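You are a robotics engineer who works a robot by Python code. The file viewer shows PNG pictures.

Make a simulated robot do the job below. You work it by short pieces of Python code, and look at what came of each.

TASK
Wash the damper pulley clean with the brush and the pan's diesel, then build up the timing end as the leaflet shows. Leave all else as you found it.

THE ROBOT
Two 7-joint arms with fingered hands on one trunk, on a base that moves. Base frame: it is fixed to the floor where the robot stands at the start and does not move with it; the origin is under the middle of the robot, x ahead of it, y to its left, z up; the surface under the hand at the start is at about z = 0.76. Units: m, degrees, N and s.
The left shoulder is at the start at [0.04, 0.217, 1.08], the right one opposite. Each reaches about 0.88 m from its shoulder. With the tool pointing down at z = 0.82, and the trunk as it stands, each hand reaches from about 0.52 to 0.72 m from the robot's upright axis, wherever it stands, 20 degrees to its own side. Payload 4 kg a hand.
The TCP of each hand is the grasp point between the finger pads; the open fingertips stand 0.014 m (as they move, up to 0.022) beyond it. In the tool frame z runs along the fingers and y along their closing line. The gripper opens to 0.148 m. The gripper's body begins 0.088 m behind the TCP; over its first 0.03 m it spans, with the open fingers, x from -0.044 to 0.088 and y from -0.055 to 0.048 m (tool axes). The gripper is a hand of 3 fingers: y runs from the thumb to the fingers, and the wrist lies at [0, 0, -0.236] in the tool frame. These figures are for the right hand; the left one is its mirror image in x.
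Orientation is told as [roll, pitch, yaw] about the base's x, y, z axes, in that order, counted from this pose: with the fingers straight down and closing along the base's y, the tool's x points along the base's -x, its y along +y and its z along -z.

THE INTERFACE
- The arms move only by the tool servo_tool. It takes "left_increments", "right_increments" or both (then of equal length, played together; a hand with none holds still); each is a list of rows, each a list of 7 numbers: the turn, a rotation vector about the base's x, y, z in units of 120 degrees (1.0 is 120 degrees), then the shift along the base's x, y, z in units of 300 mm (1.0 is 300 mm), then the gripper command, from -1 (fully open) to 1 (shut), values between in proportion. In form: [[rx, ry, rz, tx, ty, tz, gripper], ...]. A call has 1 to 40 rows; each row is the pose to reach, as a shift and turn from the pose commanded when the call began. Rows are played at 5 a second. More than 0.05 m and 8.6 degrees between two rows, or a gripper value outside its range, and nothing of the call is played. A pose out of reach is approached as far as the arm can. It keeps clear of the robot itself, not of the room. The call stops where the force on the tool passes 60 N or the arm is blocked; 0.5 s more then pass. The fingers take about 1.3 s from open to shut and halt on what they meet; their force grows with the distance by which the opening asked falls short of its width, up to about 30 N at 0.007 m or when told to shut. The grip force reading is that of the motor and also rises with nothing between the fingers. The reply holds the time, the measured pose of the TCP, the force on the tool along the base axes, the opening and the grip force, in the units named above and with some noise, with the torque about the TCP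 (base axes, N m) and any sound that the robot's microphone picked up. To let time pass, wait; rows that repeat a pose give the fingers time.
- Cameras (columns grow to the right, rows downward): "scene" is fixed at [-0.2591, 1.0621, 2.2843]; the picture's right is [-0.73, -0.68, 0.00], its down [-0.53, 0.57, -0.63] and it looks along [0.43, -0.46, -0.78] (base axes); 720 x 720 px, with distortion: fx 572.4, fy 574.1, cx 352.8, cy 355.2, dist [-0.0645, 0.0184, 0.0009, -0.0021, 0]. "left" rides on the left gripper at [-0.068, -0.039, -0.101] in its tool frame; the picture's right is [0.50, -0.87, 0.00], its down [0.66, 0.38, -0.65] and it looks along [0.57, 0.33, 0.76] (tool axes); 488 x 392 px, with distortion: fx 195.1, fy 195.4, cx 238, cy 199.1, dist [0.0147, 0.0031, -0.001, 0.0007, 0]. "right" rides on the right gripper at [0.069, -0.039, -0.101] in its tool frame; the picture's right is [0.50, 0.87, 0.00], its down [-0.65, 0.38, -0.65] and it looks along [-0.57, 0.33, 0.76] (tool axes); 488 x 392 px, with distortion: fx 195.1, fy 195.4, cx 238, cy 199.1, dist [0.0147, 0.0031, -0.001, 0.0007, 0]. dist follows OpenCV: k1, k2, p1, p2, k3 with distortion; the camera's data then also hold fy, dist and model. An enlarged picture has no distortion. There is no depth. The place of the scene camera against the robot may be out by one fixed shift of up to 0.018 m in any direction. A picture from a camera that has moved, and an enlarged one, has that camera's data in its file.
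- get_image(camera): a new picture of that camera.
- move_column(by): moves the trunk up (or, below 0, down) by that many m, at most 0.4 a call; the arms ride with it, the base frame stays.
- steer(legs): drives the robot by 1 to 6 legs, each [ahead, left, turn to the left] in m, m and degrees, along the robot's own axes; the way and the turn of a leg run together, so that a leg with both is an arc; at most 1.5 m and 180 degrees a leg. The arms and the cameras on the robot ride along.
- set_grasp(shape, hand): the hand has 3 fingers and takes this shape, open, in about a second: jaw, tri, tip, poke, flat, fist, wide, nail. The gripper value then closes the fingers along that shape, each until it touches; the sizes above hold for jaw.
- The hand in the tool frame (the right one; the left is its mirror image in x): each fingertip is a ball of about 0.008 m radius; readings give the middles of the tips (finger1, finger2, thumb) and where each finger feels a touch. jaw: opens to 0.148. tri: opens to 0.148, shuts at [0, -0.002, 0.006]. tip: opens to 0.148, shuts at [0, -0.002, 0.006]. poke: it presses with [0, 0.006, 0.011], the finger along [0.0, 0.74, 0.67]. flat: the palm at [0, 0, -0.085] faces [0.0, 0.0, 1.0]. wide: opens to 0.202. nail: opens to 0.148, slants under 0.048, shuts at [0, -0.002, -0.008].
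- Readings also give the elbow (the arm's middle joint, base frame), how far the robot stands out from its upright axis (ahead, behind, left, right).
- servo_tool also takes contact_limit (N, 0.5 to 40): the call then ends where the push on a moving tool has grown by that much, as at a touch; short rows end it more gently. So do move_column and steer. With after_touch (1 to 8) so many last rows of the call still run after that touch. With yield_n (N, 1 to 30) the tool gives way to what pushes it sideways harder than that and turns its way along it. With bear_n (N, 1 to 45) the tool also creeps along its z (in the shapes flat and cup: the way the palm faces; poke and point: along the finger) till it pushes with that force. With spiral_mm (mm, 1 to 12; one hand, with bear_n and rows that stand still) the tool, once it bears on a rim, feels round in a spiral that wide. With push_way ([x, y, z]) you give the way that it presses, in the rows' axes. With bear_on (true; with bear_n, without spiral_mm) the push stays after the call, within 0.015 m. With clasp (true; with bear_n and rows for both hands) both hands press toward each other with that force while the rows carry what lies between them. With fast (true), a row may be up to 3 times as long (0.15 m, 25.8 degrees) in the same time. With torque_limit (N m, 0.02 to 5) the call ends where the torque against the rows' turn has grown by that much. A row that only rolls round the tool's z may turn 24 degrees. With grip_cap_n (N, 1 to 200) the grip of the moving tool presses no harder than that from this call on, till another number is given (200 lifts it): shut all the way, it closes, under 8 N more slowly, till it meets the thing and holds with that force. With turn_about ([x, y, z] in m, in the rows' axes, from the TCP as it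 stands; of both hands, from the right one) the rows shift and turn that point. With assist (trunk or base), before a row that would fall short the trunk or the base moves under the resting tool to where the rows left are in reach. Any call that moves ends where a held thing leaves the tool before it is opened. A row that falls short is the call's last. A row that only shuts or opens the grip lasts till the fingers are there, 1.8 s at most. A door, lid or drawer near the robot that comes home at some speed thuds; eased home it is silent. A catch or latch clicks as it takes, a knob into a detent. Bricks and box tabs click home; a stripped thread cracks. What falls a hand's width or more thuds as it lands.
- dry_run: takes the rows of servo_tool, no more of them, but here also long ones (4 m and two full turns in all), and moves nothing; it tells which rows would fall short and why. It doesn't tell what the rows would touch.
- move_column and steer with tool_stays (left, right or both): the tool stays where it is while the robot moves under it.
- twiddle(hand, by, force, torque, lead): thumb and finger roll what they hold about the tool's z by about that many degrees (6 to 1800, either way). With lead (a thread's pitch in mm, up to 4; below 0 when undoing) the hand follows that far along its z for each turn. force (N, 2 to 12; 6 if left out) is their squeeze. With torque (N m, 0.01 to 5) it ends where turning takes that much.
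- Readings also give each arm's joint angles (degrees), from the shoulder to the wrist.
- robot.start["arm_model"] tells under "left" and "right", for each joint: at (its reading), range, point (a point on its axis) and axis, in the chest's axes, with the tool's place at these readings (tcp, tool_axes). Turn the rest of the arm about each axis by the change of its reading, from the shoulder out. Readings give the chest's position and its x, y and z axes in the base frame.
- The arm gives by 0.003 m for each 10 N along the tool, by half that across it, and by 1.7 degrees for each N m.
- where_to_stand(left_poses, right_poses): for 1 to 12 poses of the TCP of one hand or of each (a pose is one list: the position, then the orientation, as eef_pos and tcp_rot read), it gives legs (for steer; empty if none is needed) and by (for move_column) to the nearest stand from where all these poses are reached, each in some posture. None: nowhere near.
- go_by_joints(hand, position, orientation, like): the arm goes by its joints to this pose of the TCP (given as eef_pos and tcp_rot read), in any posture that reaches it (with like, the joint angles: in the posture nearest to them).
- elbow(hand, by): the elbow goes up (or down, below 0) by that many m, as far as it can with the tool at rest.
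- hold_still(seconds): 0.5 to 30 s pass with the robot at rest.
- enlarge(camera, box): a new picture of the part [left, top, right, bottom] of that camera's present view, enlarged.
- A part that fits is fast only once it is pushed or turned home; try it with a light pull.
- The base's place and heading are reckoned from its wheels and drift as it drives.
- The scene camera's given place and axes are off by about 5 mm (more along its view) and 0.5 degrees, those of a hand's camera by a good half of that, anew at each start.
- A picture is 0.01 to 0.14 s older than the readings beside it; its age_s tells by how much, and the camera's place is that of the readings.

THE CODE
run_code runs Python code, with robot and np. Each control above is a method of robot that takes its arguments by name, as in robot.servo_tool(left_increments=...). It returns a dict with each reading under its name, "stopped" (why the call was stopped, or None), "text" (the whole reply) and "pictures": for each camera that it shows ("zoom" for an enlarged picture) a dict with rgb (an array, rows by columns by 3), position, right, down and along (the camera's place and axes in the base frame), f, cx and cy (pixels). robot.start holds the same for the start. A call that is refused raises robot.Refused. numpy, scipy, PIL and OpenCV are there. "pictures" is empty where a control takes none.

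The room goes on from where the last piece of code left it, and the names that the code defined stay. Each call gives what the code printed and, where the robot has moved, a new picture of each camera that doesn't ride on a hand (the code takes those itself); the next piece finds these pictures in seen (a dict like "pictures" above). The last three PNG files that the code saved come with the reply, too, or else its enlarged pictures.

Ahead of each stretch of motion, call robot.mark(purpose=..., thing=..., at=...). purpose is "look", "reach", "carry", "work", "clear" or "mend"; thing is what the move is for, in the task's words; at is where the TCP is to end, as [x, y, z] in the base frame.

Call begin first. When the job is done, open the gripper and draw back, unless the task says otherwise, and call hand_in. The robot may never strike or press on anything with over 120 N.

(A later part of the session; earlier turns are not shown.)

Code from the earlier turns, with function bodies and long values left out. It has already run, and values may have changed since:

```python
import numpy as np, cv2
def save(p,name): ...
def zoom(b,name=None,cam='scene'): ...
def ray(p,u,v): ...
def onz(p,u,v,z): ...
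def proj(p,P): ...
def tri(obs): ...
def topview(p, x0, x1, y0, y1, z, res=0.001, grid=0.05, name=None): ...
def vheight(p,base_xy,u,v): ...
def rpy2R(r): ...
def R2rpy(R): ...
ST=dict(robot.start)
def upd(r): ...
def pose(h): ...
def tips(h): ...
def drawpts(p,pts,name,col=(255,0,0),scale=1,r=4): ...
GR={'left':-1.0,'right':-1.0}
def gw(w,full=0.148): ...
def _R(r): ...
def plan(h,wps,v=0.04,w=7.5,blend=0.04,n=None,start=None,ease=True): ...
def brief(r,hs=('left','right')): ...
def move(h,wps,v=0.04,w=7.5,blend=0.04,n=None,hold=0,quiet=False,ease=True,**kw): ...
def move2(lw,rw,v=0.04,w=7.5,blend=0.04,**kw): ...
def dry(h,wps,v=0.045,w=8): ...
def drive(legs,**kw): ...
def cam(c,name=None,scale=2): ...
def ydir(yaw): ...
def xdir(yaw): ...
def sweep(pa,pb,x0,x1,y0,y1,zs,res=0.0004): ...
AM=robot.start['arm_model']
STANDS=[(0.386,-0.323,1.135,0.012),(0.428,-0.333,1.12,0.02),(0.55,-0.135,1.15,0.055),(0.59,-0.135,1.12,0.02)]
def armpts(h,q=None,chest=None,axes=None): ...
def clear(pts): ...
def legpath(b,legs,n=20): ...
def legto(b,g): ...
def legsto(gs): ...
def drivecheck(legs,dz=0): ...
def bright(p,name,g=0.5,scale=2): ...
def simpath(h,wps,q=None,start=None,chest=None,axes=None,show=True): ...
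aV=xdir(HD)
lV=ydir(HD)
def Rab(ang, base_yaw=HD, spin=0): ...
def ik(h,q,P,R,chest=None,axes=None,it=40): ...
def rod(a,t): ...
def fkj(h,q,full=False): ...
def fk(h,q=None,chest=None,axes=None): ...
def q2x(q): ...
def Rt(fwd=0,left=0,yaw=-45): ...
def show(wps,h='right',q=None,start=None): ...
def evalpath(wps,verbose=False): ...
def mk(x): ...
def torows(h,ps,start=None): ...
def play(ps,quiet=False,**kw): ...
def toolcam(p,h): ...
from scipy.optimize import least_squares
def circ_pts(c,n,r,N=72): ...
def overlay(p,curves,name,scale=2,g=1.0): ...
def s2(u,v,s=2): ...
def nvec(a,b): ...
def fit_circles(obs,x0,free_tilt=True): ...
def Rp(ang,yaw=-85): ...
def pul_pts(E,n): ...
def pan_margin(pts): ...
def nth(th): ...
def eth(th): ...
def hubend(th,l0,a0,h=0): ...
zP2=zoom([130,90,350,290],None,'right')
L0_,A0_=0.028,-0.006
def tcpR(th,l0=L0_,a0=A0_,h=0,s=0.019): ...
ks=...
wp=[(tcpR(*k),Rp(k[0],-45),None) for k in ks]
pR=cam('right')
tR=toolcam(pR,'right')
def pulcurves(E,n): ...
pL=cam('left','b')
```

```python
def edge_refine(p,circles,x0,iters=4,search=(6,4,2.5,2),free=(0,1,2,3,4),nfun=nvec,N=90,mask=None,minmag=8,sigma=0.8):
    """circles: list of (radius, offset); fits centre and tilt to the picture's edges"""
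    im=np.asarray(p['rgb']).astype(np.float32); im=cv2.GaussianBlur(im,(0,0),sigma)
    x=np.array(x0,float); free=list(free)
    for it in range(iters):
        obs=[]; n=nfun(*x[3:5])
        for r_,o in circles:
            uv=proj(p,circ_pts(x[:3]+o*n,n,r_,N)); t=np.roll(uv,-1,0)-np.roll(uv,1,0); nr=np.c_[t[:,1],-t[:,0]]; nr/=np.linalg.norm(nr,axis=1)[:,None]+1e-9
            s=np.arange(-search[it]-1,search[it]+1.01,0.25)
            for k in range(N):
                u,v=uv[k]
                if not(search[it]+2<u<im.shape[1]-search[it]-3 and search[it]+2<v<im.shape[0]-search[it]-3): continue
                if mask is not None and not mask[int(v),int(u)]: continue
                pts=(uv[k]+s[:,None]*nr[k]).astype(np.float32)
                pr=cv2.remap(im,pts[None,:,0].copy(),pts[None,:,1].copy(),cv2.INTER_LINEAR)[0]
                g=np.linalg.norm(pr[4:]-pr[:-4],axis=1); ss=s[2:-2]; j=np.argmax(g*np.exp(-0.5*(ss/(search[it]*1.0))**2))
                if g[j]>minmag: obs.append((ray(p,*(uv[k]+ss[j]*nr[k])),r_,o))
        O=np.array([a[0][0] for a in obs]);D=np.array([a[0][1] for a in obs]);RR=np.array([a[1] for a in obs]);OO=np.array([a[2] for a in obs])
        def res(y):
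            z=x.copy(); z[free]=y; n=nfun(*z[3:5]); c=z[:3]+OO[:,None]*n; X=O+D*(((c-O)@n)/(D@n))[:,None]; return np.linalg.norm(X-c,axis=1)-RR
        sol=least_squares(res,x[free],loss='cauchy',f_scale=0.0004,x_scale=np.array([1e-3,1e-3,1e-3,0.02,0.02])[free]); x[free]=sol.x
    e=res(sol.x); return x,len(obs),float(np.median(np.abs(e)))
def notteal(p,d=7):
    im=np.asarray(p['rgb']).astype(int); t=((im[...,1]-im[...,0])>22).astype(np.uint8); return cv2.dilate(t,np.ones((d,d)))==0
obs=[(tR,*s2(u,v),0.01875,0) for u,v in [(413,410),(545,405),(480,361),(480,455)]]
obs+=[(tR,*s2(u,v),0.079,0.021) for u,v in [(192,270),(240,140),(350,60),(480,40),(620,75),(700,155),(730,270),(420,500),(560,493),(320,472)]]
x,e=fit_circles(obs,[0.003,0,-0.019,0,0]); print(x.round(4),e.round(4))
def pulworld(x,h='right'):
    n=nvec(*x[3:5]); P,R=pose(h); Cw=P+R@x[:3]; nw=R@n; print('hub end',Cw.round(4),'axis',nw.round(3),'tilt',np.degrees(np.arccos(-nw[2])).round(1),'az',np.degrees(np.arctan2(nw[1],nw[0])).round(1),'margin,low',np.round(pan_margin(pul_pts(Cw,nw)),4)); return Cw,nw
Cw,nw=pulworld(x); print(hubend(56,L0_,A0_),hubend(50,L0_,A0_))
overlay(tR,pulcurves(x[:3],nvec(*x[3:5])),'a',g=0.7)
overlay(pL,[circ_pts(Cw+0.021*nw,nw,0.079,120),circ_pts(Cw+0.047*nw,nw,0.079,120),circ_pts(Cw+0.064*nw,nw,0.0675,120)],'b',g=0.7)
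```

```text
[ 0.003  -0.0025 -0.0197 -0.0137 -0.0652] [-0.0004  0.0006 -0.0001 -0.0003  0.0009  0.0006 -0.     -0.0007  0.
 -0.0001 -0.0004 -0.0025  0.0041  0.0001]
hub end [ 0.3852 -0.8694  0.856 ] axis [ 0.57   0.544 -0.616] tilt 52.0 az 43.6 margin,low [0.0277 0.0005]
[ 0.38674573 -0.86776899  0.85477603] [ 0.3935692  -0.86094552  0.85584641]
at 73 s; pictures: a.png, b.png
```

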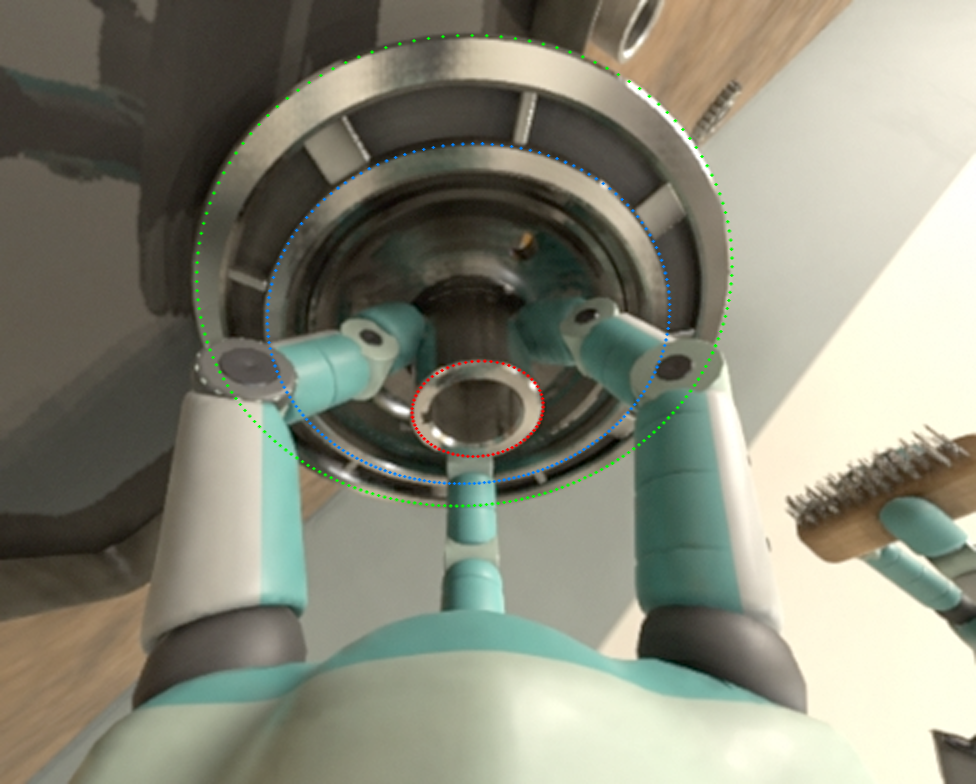

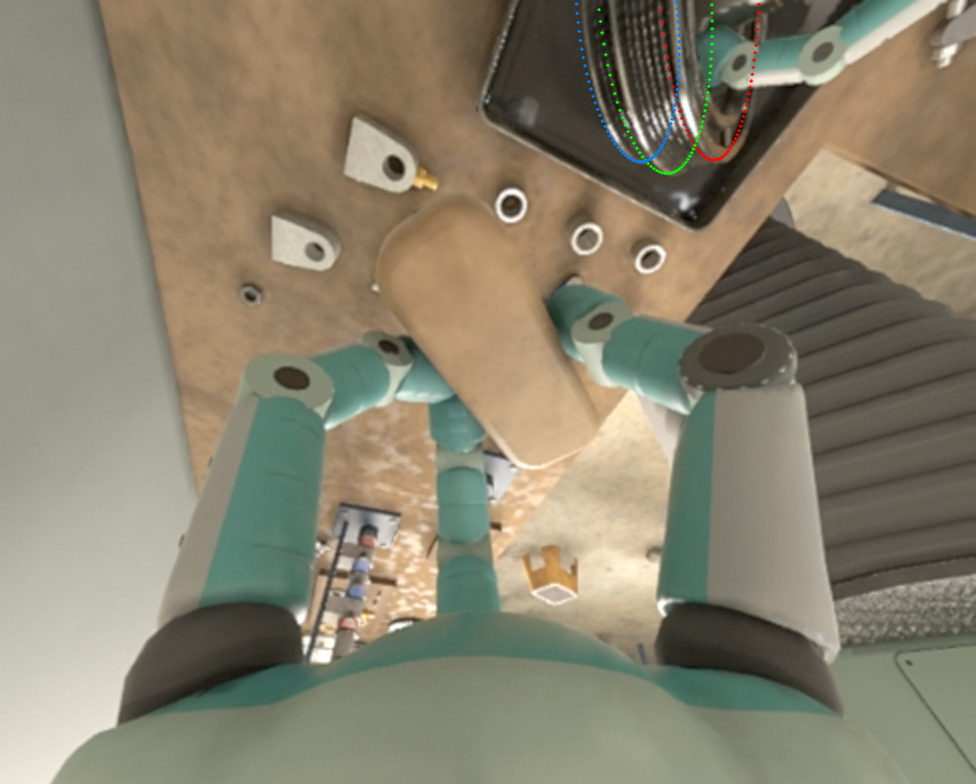

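```python
L0_=0.0225
wp=[(tcpR(th,L0_,A0_,h),Rp(ha,-45),None) for th,ha,h in [(60,62,0.0005),(70,70,0.0),(80,78,0.0),(89,85,0.0)]]
print(np.round(wp[0][0],4),np.round(wp[-1][0],4)); dry('right',wp)
r=move('right',wp,v=0.006,w=3,blend=0.004,hold=1)
print(ST['right_fingertips'],ST['right_elbow'])
pR=cam('right'); tR=toolcam(pR,'right')
x,nn,me=edge_refine(tR,[(0.01875,0),(0.079,0.021),(0.062,0.021)],[0.003,-0.001,-0.0195,0,0.02],mask=notteal(tR)); print(x.round(4),nn,me)
Cw,nw=pulworld(x)
overlay(tR,pulcurves(x[:3],nvec(*x[3:5])),'a',g=0.7)
pL=cam('left','b')
```

```text
[ 0.3921 -0.8667  0.8459] [ 0.3625 -0.8963  0.8425]
dry: every row is in reach
right fingertips at the last pose, as now bent (base frame): [[0.352, -0.876, 0.849], [0.378, -0.903, 0.845], [0.365, -0.894, 0.811]]
t=76.2 stop=None
 right P=[0.361, -0.8972, 0.8482] rot=[86.0, -0.4, -45.2] F=[0.2, 1.5, 4.6] T=[0.21, -0.09, 0.03] w=0.0347 gf=30.2
 | left_touch: [[-0.0033, 0.0096, 0.0004], [0.0046, 0.0086, 0.0011], [0.0001, -0.0286, 0.005]]
 | right_touch: [[0.0174, 0.011, 0.0048], [-0.0121, 0.0076, 0.005], [0.0002, -0.0209, 0.0054]]
 | right joints allow a turn about the tool's z of: [110.0, -230.0]
[[0.0225, 0.0127, 0.0054], [-0.0173, 0.0098, 0.0051], [-0.0007, -0.025, 0.0048]] [-0.0533, -0.9358, 0.9054]
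[ 0.0023 -0.0031 -0.0197 -0.0362 -0.0208] 216 0.00018728017032761807
hub end [ 0.3453 -0.9095  0.8465] axis [ 0.732  0.675 -0.09 ] tilt 84.8 az 42.7 margin,low [0.0321 0.0006]
at 76 s; pictures: scene, a.png, b.png
```

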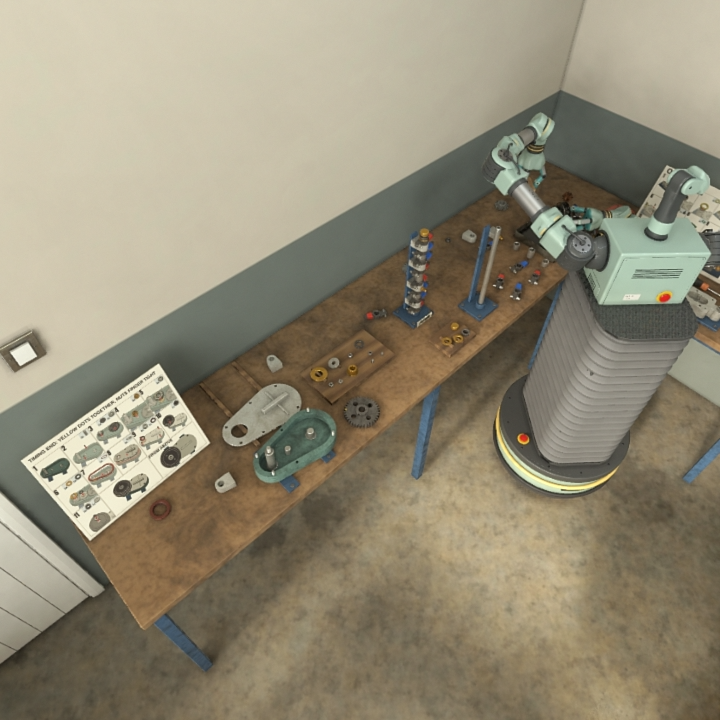

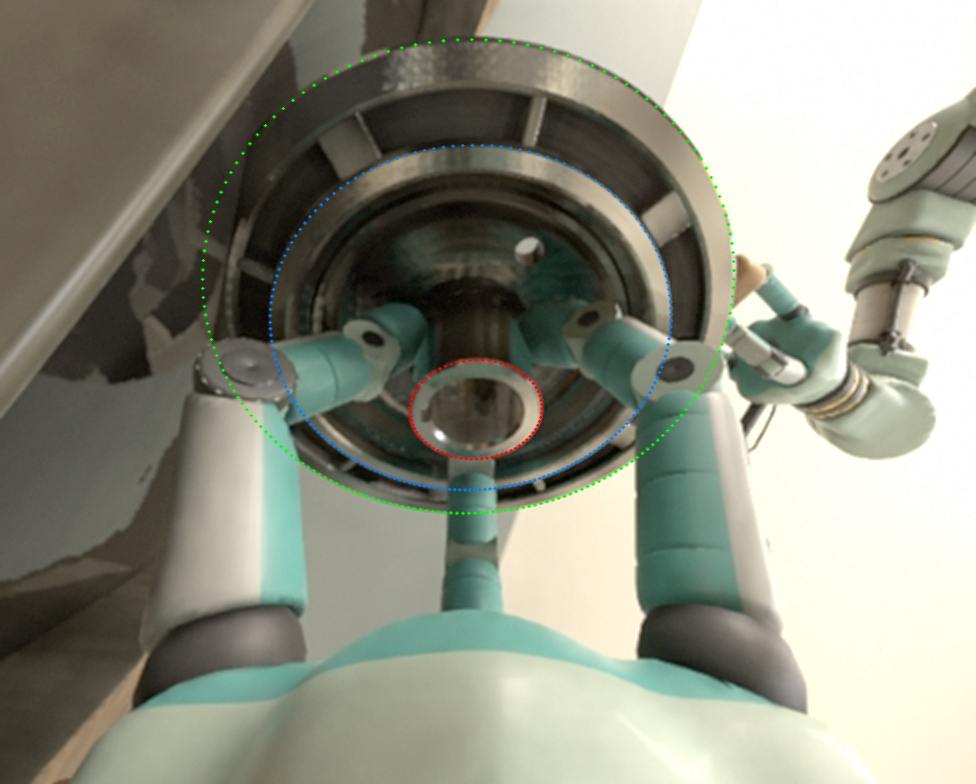

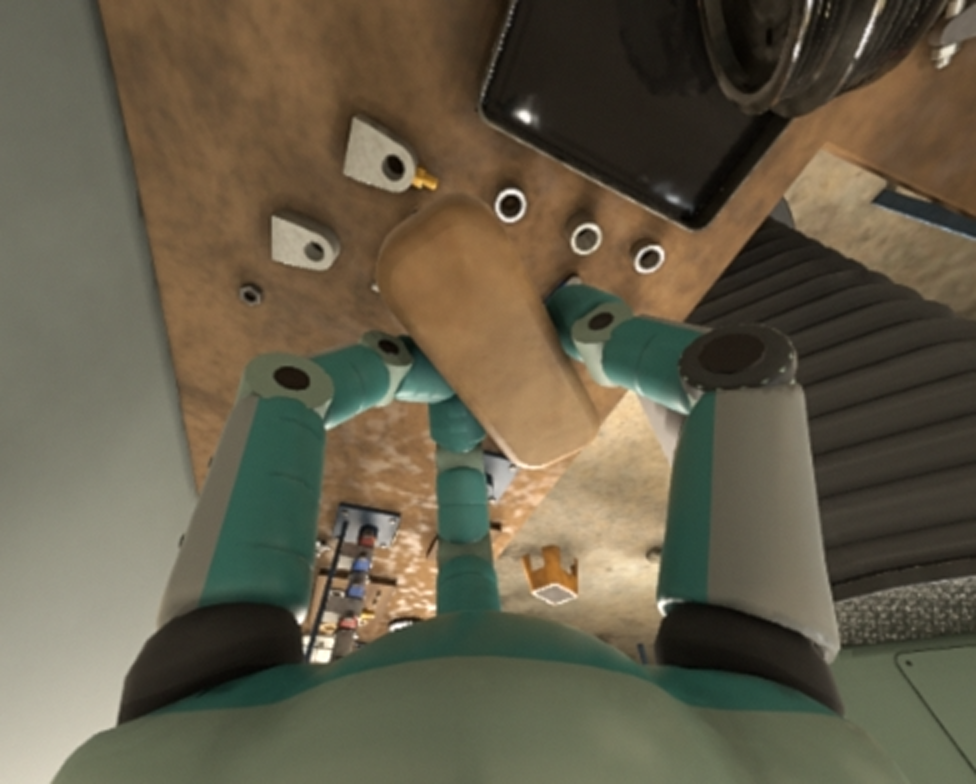

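```python
bright(zoom([335,0,455,90],None,'left'),'a',0.6,2); bright(zoom([520,180,600,260]),'b',0.7,1)
```

```text
at 76 s; pictures: a.png, b.png
```

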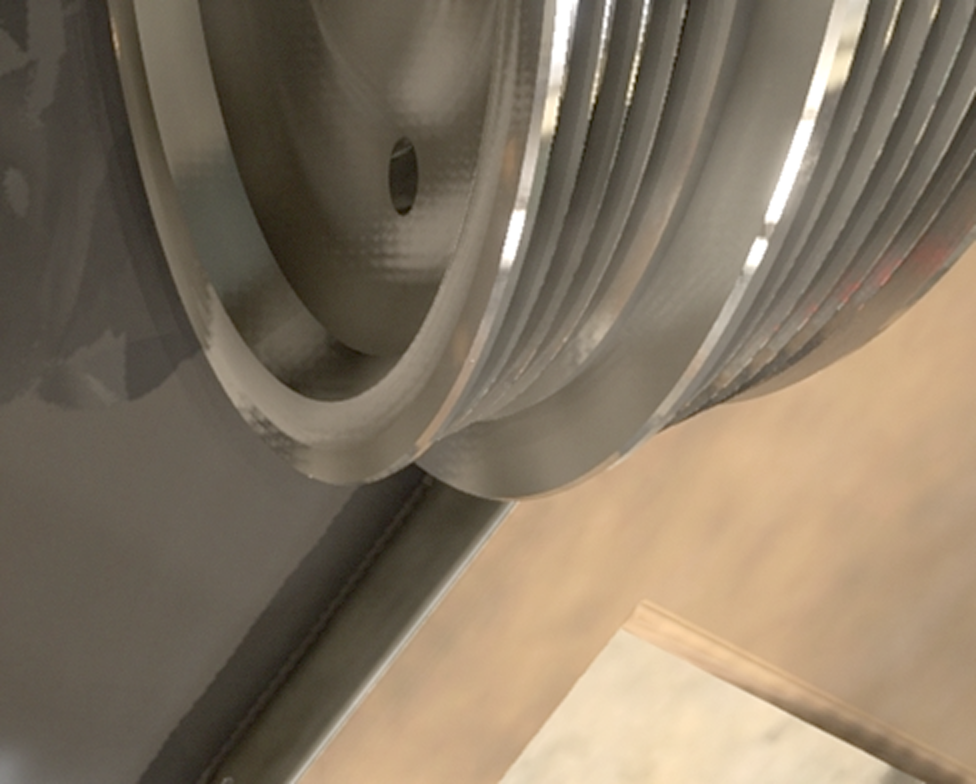

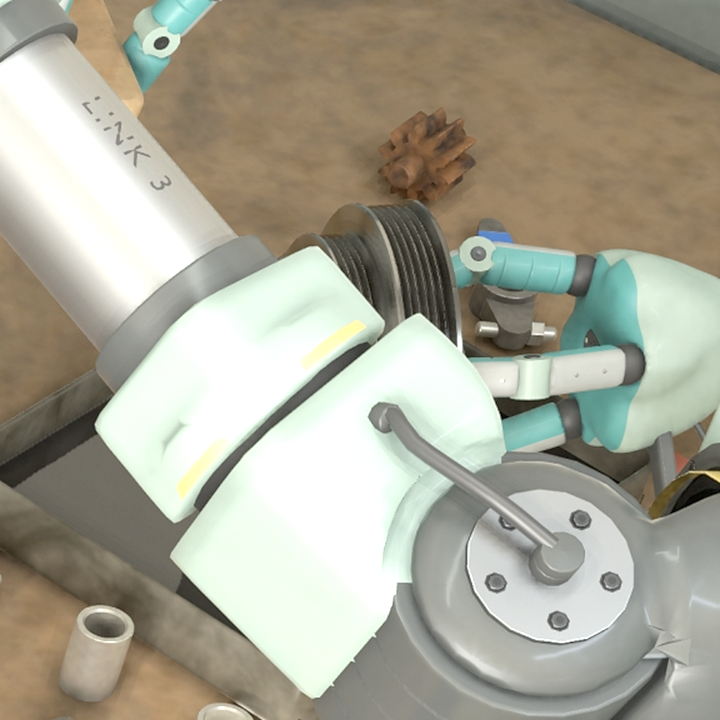

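```python
PARK=np.array([0.564,-0.821,0.787])
wp=[([0.54,-0.79,0.92],[0,0,-45],None),(PARK+[0,0,0.04],None,None),(PARK+[0,0,0.008],None,None)]
q=simpath('left',wp); d=dry('left',wp+[(PARK,None,None)])
Efin=hubend(90,L0_,A0_); G=Efin+0.062*lV
wp2=[(PARK+[0,0,0.08],None,gw(0.07)),(G+0.10*lV+[0,0,0.075],Rab(-60),-1),(G+0.04*lV+[0,0,0.012],Rab(-84),-1),(G,None,-1)]
q2=simpath('left',wp2,q,(PARK,rpy2R([0,0,-45]))); print(fk('left',q2)[0].round(3))
if 'every row' in d['text']:
    robot.mark(purpose='carry',thing='brush',at=PARK.tolist())
    r=move('left',wp,v=0.035)
    pL=cam('left','b'); print(ST['left_elbow'])
```

```text
left q [  84.   16. -105.   38. -107.   90.  -94.] elbow [ 0.431 -0.584  1.097] err 0.0001 clear (0.064, [0.33, -0.42, 1.21], (0.386, -0.323))
dry: every row is in reach
left fingertips at the last pose, as now bent (base frame): [[0.577, -0.816, 0.788], [0.568, -0.807, 0.787], [0.542, -0.843, 0.781]]
left q [  51.   29.  -62.   55.  -55.   79. -125.] elbow [ 0.429 -0.463  0.947] err 0.0000 clear (-0.012, [0.43, -0.4, 1.06], (0.428, -0.333))
[[ 0.081 -0.428  1.144]
 [ 0.131 -0.379  1.143]
 [ 0.221 -0.396  1.084]
 [ 0.429 -0.463  0.947]
 [ 0.484 -0.53   0.911]
 [ 0.556 -0.699  0.867]
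 [ 0.517 -0.738  0.861]
 [ 0.39  -0.865  0.842]]
t=78.7 stop=None
 left P=[0.5639, -0.8192, 0.7953] rot=[0.2, 0.1, -44.9] F=[0.6, -0.6, -0.2] T=[0.0, -0.01, 0.04] w=0.0389 gf=24.8
 | left_touch: [[-0.0041, 0.0094, 0.0005], [0.0036, 0.0089, 0.0], [-0.0003, -0.0276, 0.0049]]
 | right_touch: [[0.0187, 0.0098, 0.0051], [-0.0119, 0.0069, 0.0051], [-0.0006, -0.021, 0.0051]]
 | left joints allow a turn about the tool's z of: [80.0, -270.0]
[0.441, -0.5712, 1.1053]
at 79 s; pictures: scene, b.png
```

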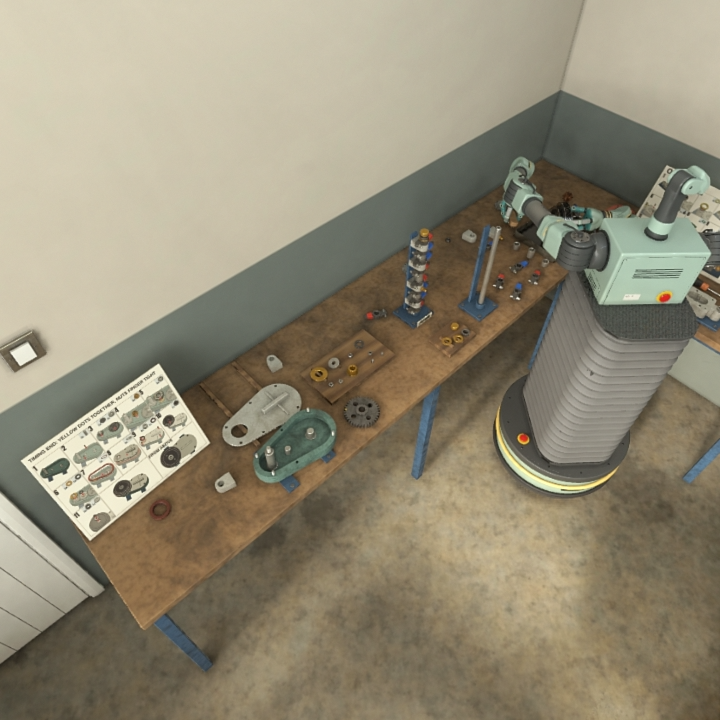

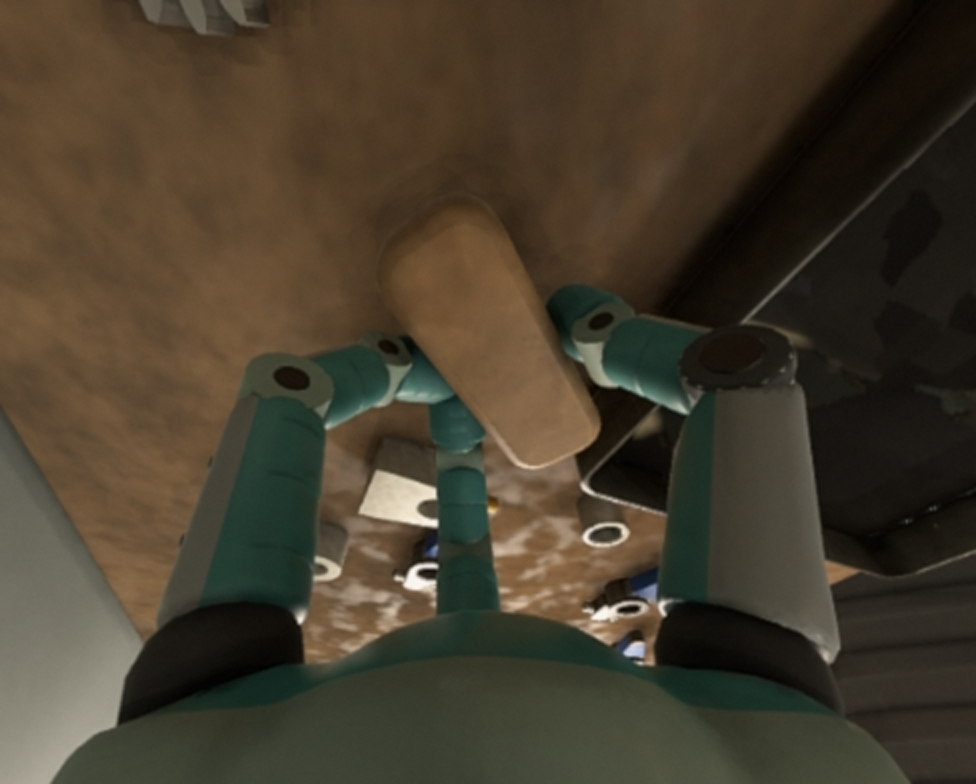

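```python
r=move('left',[(PARK+[0,0.002,-0.002],None,None)],v=0.004,contact_limit=2.5)
r=move('left',[(None,None,gw(0.066))],n=1,hold=1)
PARKED=pose('left')
def set_stands(dx=0,dy=0):
    global STANDS
    STANDS=[(x+dx,y+dy,z,r_) for x,y,z,r_ in [(0.388,-0.325,1.135,0.012),(0.430,-0.335,1.12,0.016),(0.55,-0.135,1.15,0.055),(0.59,-0.135,1.12,0.02)]]
set_stands(-0.015,0)
def swivel(h,q,by):
    P,R=fk(h,q)[0][7],fk(h,q)[1]; z0=fk(h,q)[0][3][2]; q=np.array(q,float); lim=np.array(AM[h]['range'])
    for k in range(400):
        if abs(fk(h,q)[0][3][2]-z0)>=abs(by): break
        J=fkj(h,q)[2]; nn=np.linalg.svd(J)[2][-1]
        if (fk(h,q+nn)[0][3][2]-fk(h,q)[0][3][2])*by<0: nn=-nn
        q2=ik(h,q+nn,P,R)[0]
        if (np.minimum(q2-lim[:,0],lim[:,1]-q2)<2).any(): break
        q=q2
    return q
def byw(W,R): return np.array(W)+0.236*R[:,2]
Pn,Rn=pose('left')
for by in (0,0.03,0.06):
    q=swivel('left',ST['left_joint angles'],by); print(by,q.round(0))
    wp2=[(Pn+[0,0,0.055],None,gw(0.07)),(byw([0.61,-0.755,1.06],Rab(-35)),Rab(-35),-0.5),(byw([0.605,-0.69,0.95],Rab(-70)),Rab(-70),-1),(G+0.035*lV+[0,0,0.012],Rab(-82),-1),(G,Rab(-84),-1)]
    q2=simpath('left',wp2,q)
print([np.round(w[0],3) for w in wp2])
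```

```text
t=80.8 stop=None
 left P=[0.563, -0.8207, 0.786] rot=[0.1, 0.0, -44.9] F=[0.0, 0.1, -0.9] T=[0.01, 0.0, 0.02] w=0.0389 gf=24.8
 | left_touch: [[-0.0044, 0.009, 0.0], [0.0037, 0.0089, 0.0004], [-0.0003, -0.0288, 0.0052]]
 | right_touch: [[0.0185, 0.0106, 0.0057], [-0.012, 0.007, 0.0052], [-0.0003, -0.0211, 0.0054]]
 | left joints allow a turn about the tool's z of: [80.0, -270.0]
t=82.0 stop=None
 left P=[0.5633, -0.8203, 0.786] rot=[0.1, 0.0, -44.9] F=[-0.2, -0.4, 0.7] T=[0.03, -0.01, -0.05] w=0.0675 gf=0.1
 | left_mean force: [-0.06, -0.1, -0.4]
 | right_mean force: [-0.86, 1.37, 5.42]
 | right_touch: [[0.0186, 0.0098, 0.0052], [-0.0126, 0.0073, 0.0041], [-0.0002, -0.02, 0.0052]]
 | left joints allow a turn about the tool's z of: [80.0, -270.0]
0 [  84.   17. -106.   41. -107.   88.  -92.]
left q [  51.   29.  -61.   55.  -56.   80. -124.] elbow [ 0.427 -0.463  0.944] err 0.0000 clear (0.028, [0.41, -0.44, 1.0], (0.415, -0.335))
0.03 [  91.   14. -131.   41.  -79.   77.  -91.]
left q [  60.   31.  -84.   55.  -32.   75. -133.] elbow [ 0.448 -0.468  0.982] err 0.0000 clear (0.03, [0.37, -0.43, 1.05], (0.415, -0.335))
0.06 [  94.   11. -145.   41.  -62.   71.  -93.]
left q [  65.   31.  -97.   55.  -19.   74. -140.] elbow [ 0.455 -0.476  1.002] err 0.0000 clear (0.034, [0.38, -0.44, 1.07], (0.415, -0.335))
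[array([ 0.563, -0.82 ,  0.841]), array([ 0.514, -0.851,  0.867]), array([ 0.448, -0.847,  0.869]), array([ 0.415, -0.84 ,  0.854]), array([ 0.39 , -0.865,  0.842])]
at 82 s; pictures: scene
```

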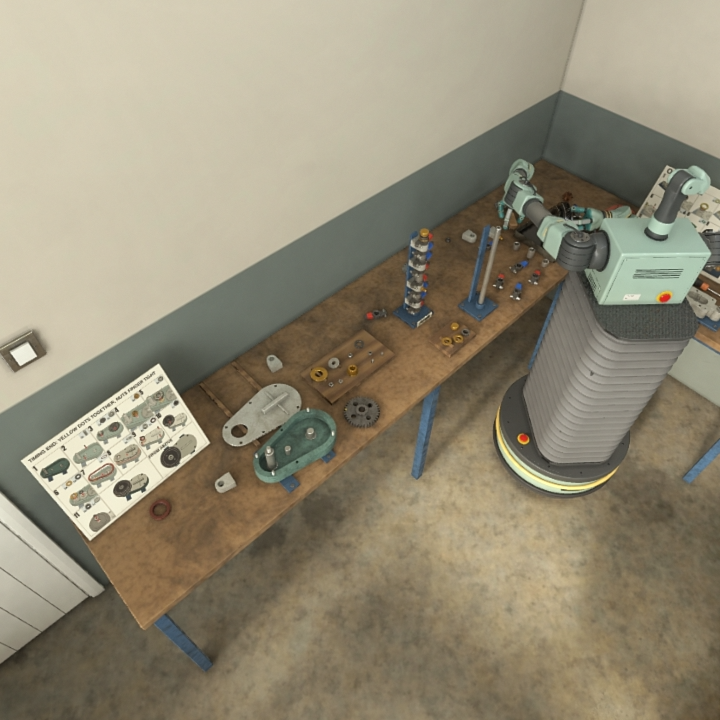

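```python
AZ=41.0
nA=xdir(AZ)
def RL(pitch,az=AZ): return Rab(-(90-pitch),az-90)
Gw=np.array([0.3453,-0.9095,0.842])+0.038*xdir(43)
robot.mark(purpose='reach',thing='damper pulley',at=Gw.round(3).tolist())
Pn,Rn=pose('left')
wp2=[(byw([0.612,-0.755,1.075],RL(55)),RL(55),-0.6),(byw([0.612,-0.70,0.965],RL(22)),RL(22),-0.73),(Gw+0.055*nA+[0,0,0.022],RL(10),-0.73)]
q=simpath('left',[(Pn+[0,0,0.07],None,0)]+wp2+[(Gw,RL(4),-0.73)]); print([np.round(w[0],3) for w in wp2])
r=move('left',[(Pn+[0,0,0.07],None,None)],v=0.03)
r=upd(robot.set_grasp(shape='wide',hand='left')); GR['left']=-1; brief(r,('left',)); print(ST['left_fingertips'])
dry('left',wp2+[(Gw,RL(4),-0.73)])
```

```text
left q [  53.   23.  -64.   46.  -56.   87. -131.] elbow [ 0.417 -0.501  0.948] err 0.0001 clear (0.043, [0.37, -0.44, 1.06], (0.415, -0.335))
[array([ 0.51 , -0.844,  0.882]), array([ 0.447, -0.844,  0.877]), array([ 0.415, -0.848,  0.864])]
t=83.2 stop=None
 left P=[0.5632, -0.82, 0.8558] rot=[0.2, 0.0, -44.9] F=[0.2, -0.4, 0.3] T=[-0.03, 0.01, 0.01] w=0.0670 gf=0.1
 | right_touch: [[0.0186, 0.01, 0.0048], [-0.0119, 0.0071, 0.0036], [-0.0005, -0.0212, 0.0054]]
 | left joints allow a turn about the tool's z of: [80.0, -270.0]
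t=84.1 stop=None
 left P=[0.5656, -0.8206, 0.8569] rot=[0.1, 0.0, -44.9] F=[-0.2, 0.1, 0.2] T=[0.0, 0.01, -0.02] w=0.1729 gf=0.0
 | right_touch: [[0.0191, 0.01, 0.0046], [-0.0111, 0.0064, 0.0044], [-0.0004, -0.0204, 0.0046]]
[[-0.0936, 0.0543, -0.0109], [0.0949, 0.0552, -0.0106], [0.0003, -0.1051, -0.0093]]
dry: every row is in reach
left fingertips at the last pose, as now bent (base frame): [[0.445, -0.945, 0.786], [0.321, -0.8, 0.786], [0.375, -0.88, 0.949]]
at 84 s; pictures: scene
```

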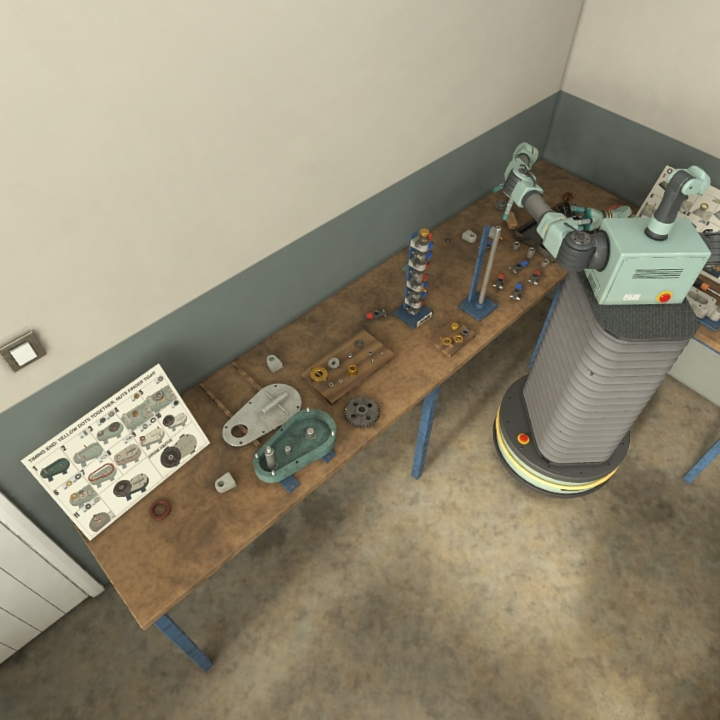

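```python
r=move('left',wp2,v=0.025,w=6)
print(ST['left_fingertips'],ST['left_elbow'],ST['left_joint angles'])
pL=cam('left'); bright(pL,'a',0.7,2)
zF=zoom([130,40,350,240],None,'left'); bright(zF,'b',0.6,2)
bright(zoom([505,185,595,275]),'c',0.7,1)
```

```text
t=88.1 stop=None
 left P=[0.4127, -0.8463, 0.8601] rot=[-80.1, -0.2, -49.2] F=[0.2, -0.2, -0.4] T=[0.01, 0.02, 0.01] w=0.1721 gf=0.1
 | right_touch: [[0.0191, 0.0105, 0.0054], [-0.0114, 0.0067, 0.004], [-0.0001, -0.0208, 0.0051]]
 | left joints allow a turn about the tool's z of: [50.0, -330.0]
[[-0.0825, 0.0472, -0.0026], [0.0821, 0.0484, -0.002], [0.0002, -0.095, -0.0016]] [0.4425, -0.4601, 0.974] [56.5, 31.7, -65.1, 54.4, -58.5, 86.6, -125.0]
at 88 s; pictures: scene, a.png, b.png, c.png
```

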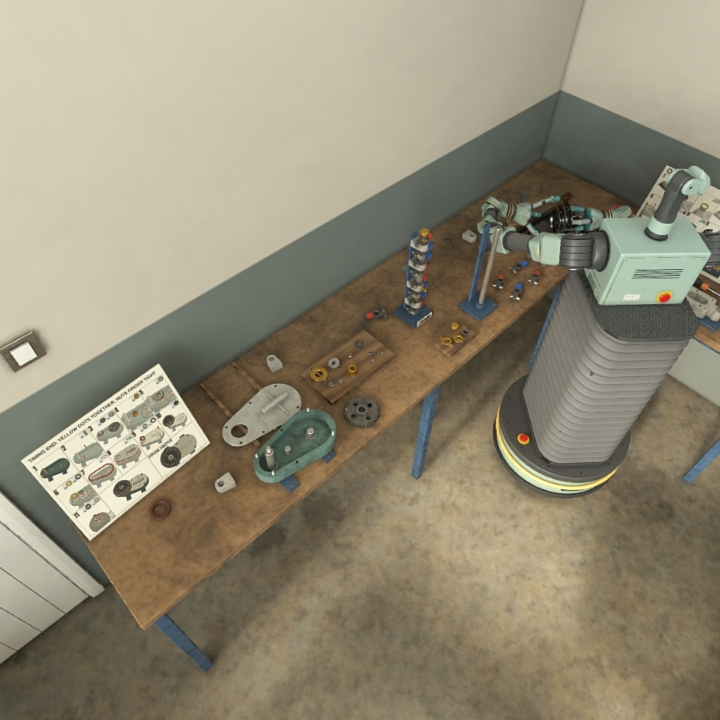

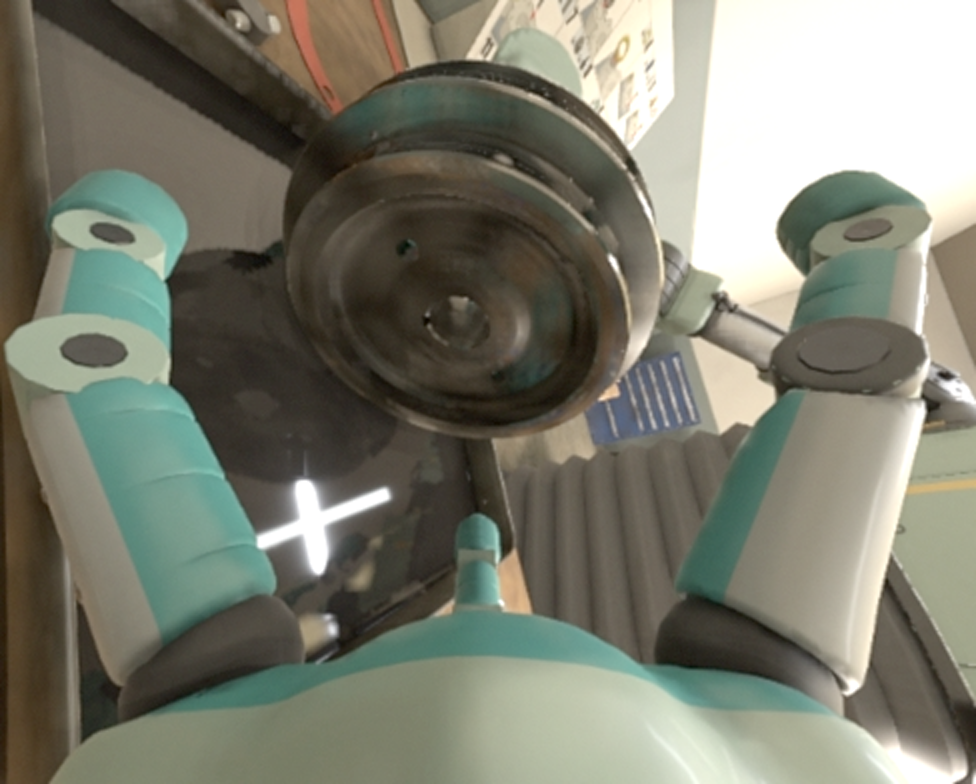

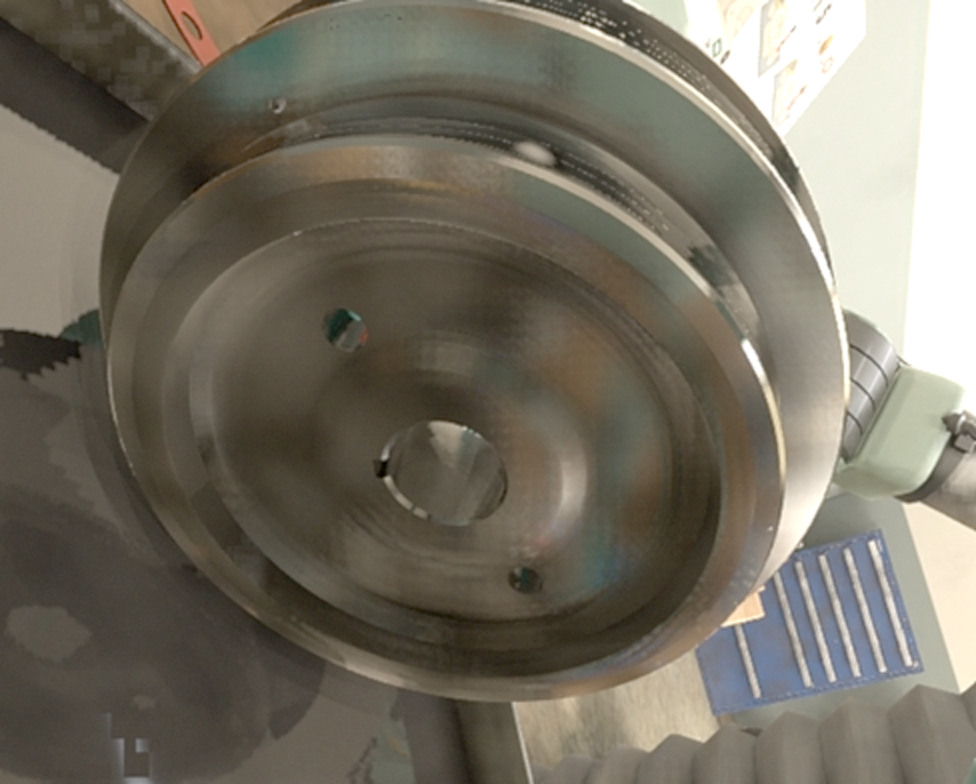

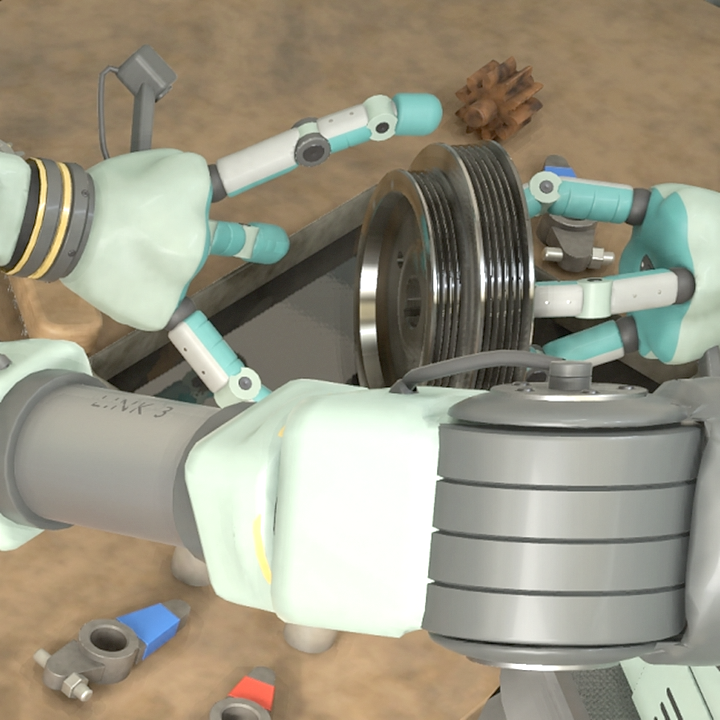

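```python
def mosaic(c,box,nx,ny):
    """several sharp enlargements joined into one undistorted picture"""
    l,t,r_,b=box; ps=[zoom([l+(r_-l)*i/nx-3,t+(b-t)*j/ny-3,l+(r_-l)*(i+1)/nx+3,t+(b-t)*(j+1)/ny+3],None,c) for j in range(ny) for i in range(nx)]
    f=max(p['f'] for p in ps); X0=min(-p['cx']/p['f'] for p in ps);Y0=min(-p['cy']/p['f'] for p in ps)
    X1=max((p['rgb'].shape[1]-1-p['cx'])/p['f'] for p in ps);Y1=max((p['rgb'].shape[0]-1-p['cy'])/p['f'] for p in ps)
    W,H=int((X1-X0)*f),int((Y1-Y0)*f); acc=np.zeros((H,W,3),np.float32); ws=np.zeros((H,W,1),np.float32)
    U,V=np.meshgrid(np.arange(W)/f+X0,np.arange(H)/f+Y0)
    for p in ps:
        u=(U*p['f']+p['cx']).astype(np.float32); v=(V*p['f']+p['cy']).astype(np.float32); h,w=p['rgb'].shape[:2]
        wt=np.clip(np.minimum(np.minimum(u,w-1-u),np.minimum(v,h-1-v)),0,20)[...,None]
        acc+=wt*cv2.remap(np.asarray(p['rgb']).astype(np.float32),u,v,cv2.INTER_CUBIC,borderMode=cv2.BORDER_REPLICATE); ws+=wt
    q={k:np.mean([p[k] for p in ps],0) for k in('position','right','down','along')}; q.update(f=f,cx=-X0*f,cy=-Y0*f,rgb=np.clip(acc/np.maximum(ws,1e-6),0,255).astype(np.uint8)); return q
mF=mosaic('left',[135,25,340,225],3,3); print(mF['rgb'].shape); bright(mF,'a',0.6,1)
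bright(zoom([538,198,588,248]),'b',0.6,1.4)
```

```text
(1127, 1258, 3)
at 88 s; pictures: a.png, b.png
```

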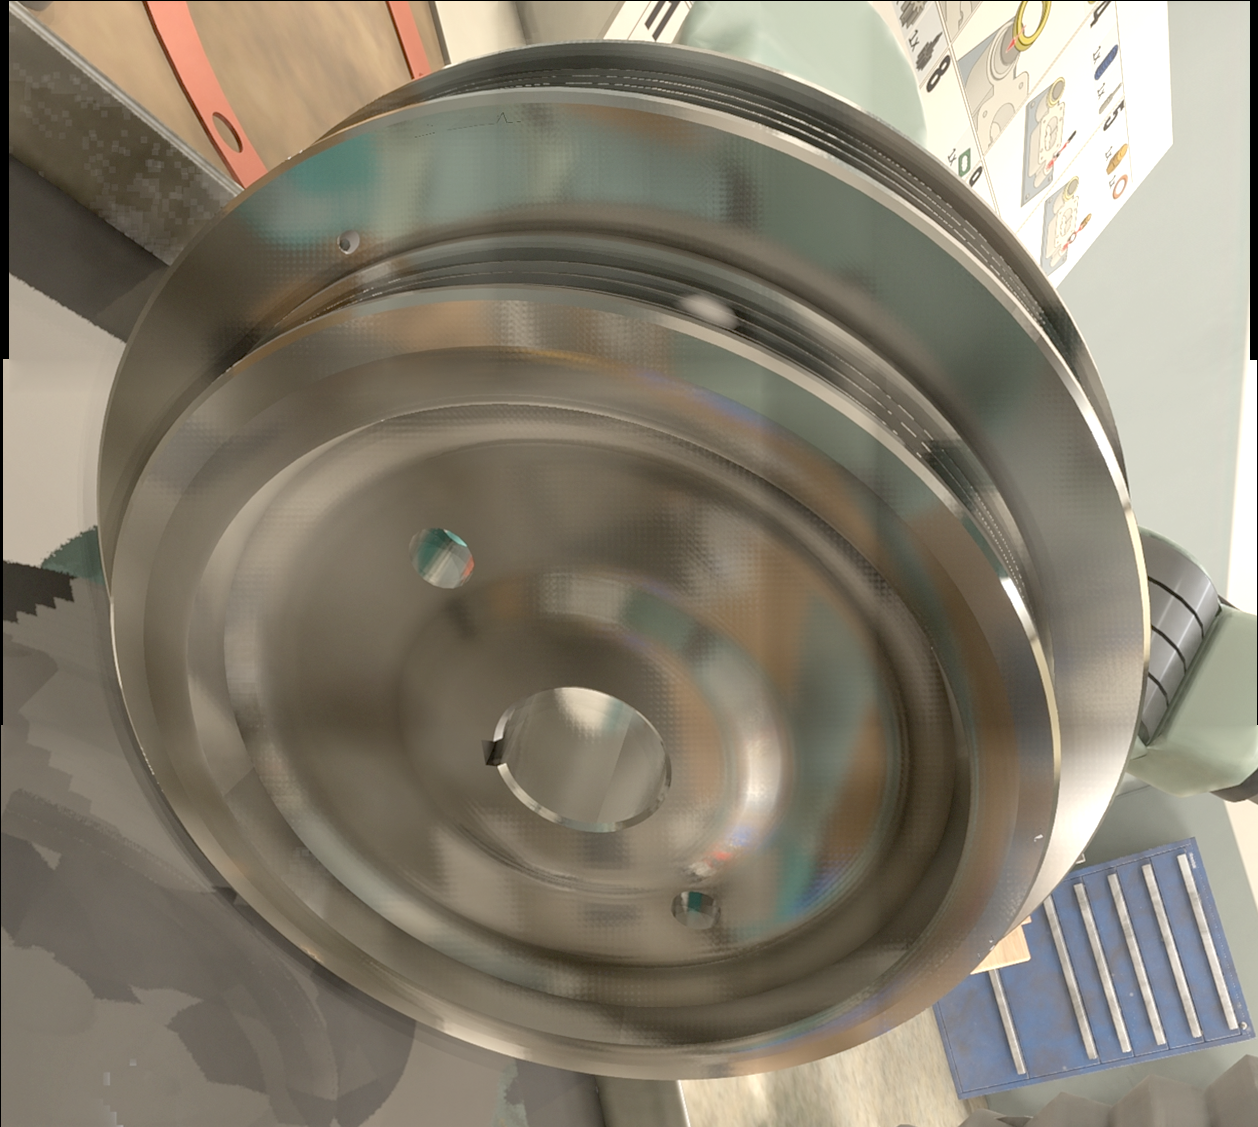

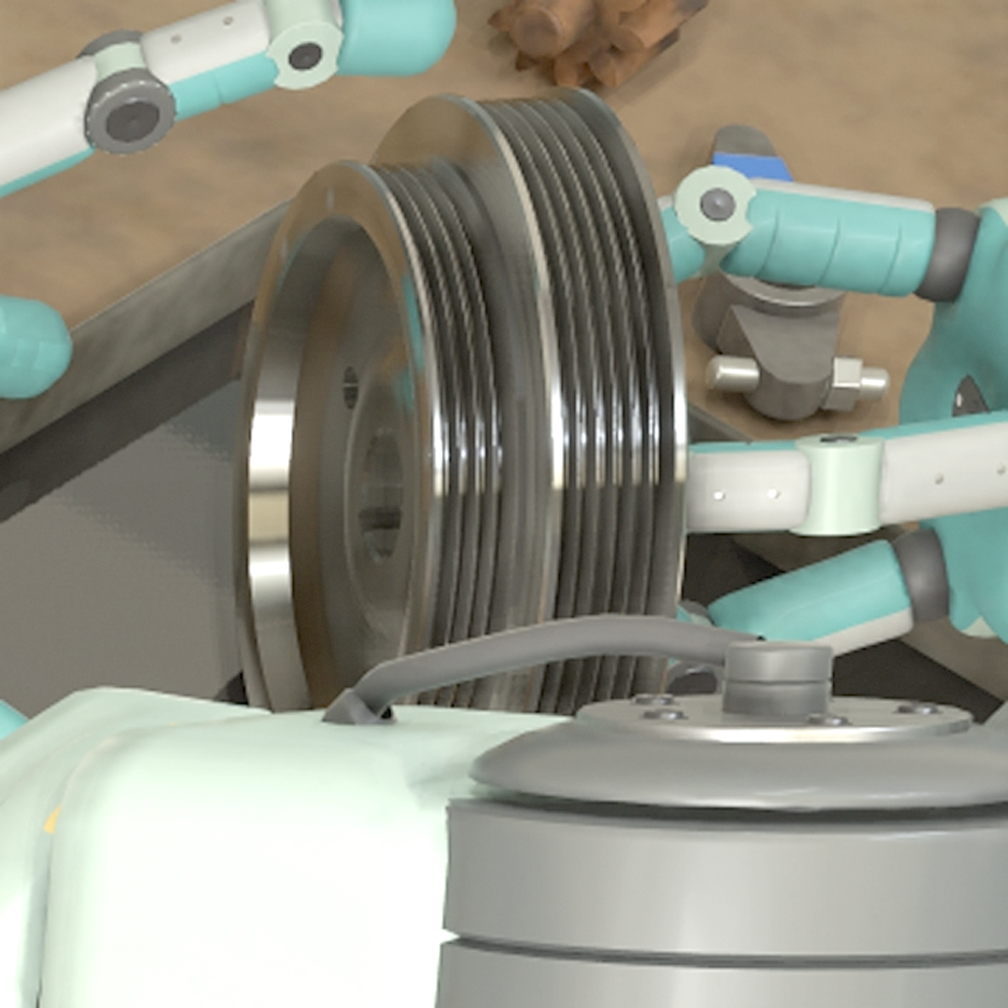

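```python
mH=mosaic('right',[95,12,375,260],4,4); print(mH['rgb'].shape); bright(mH,'a',0.65,1)
```

```text
(1492, 1748, 3)
at 88 s; pictures: a.png
```

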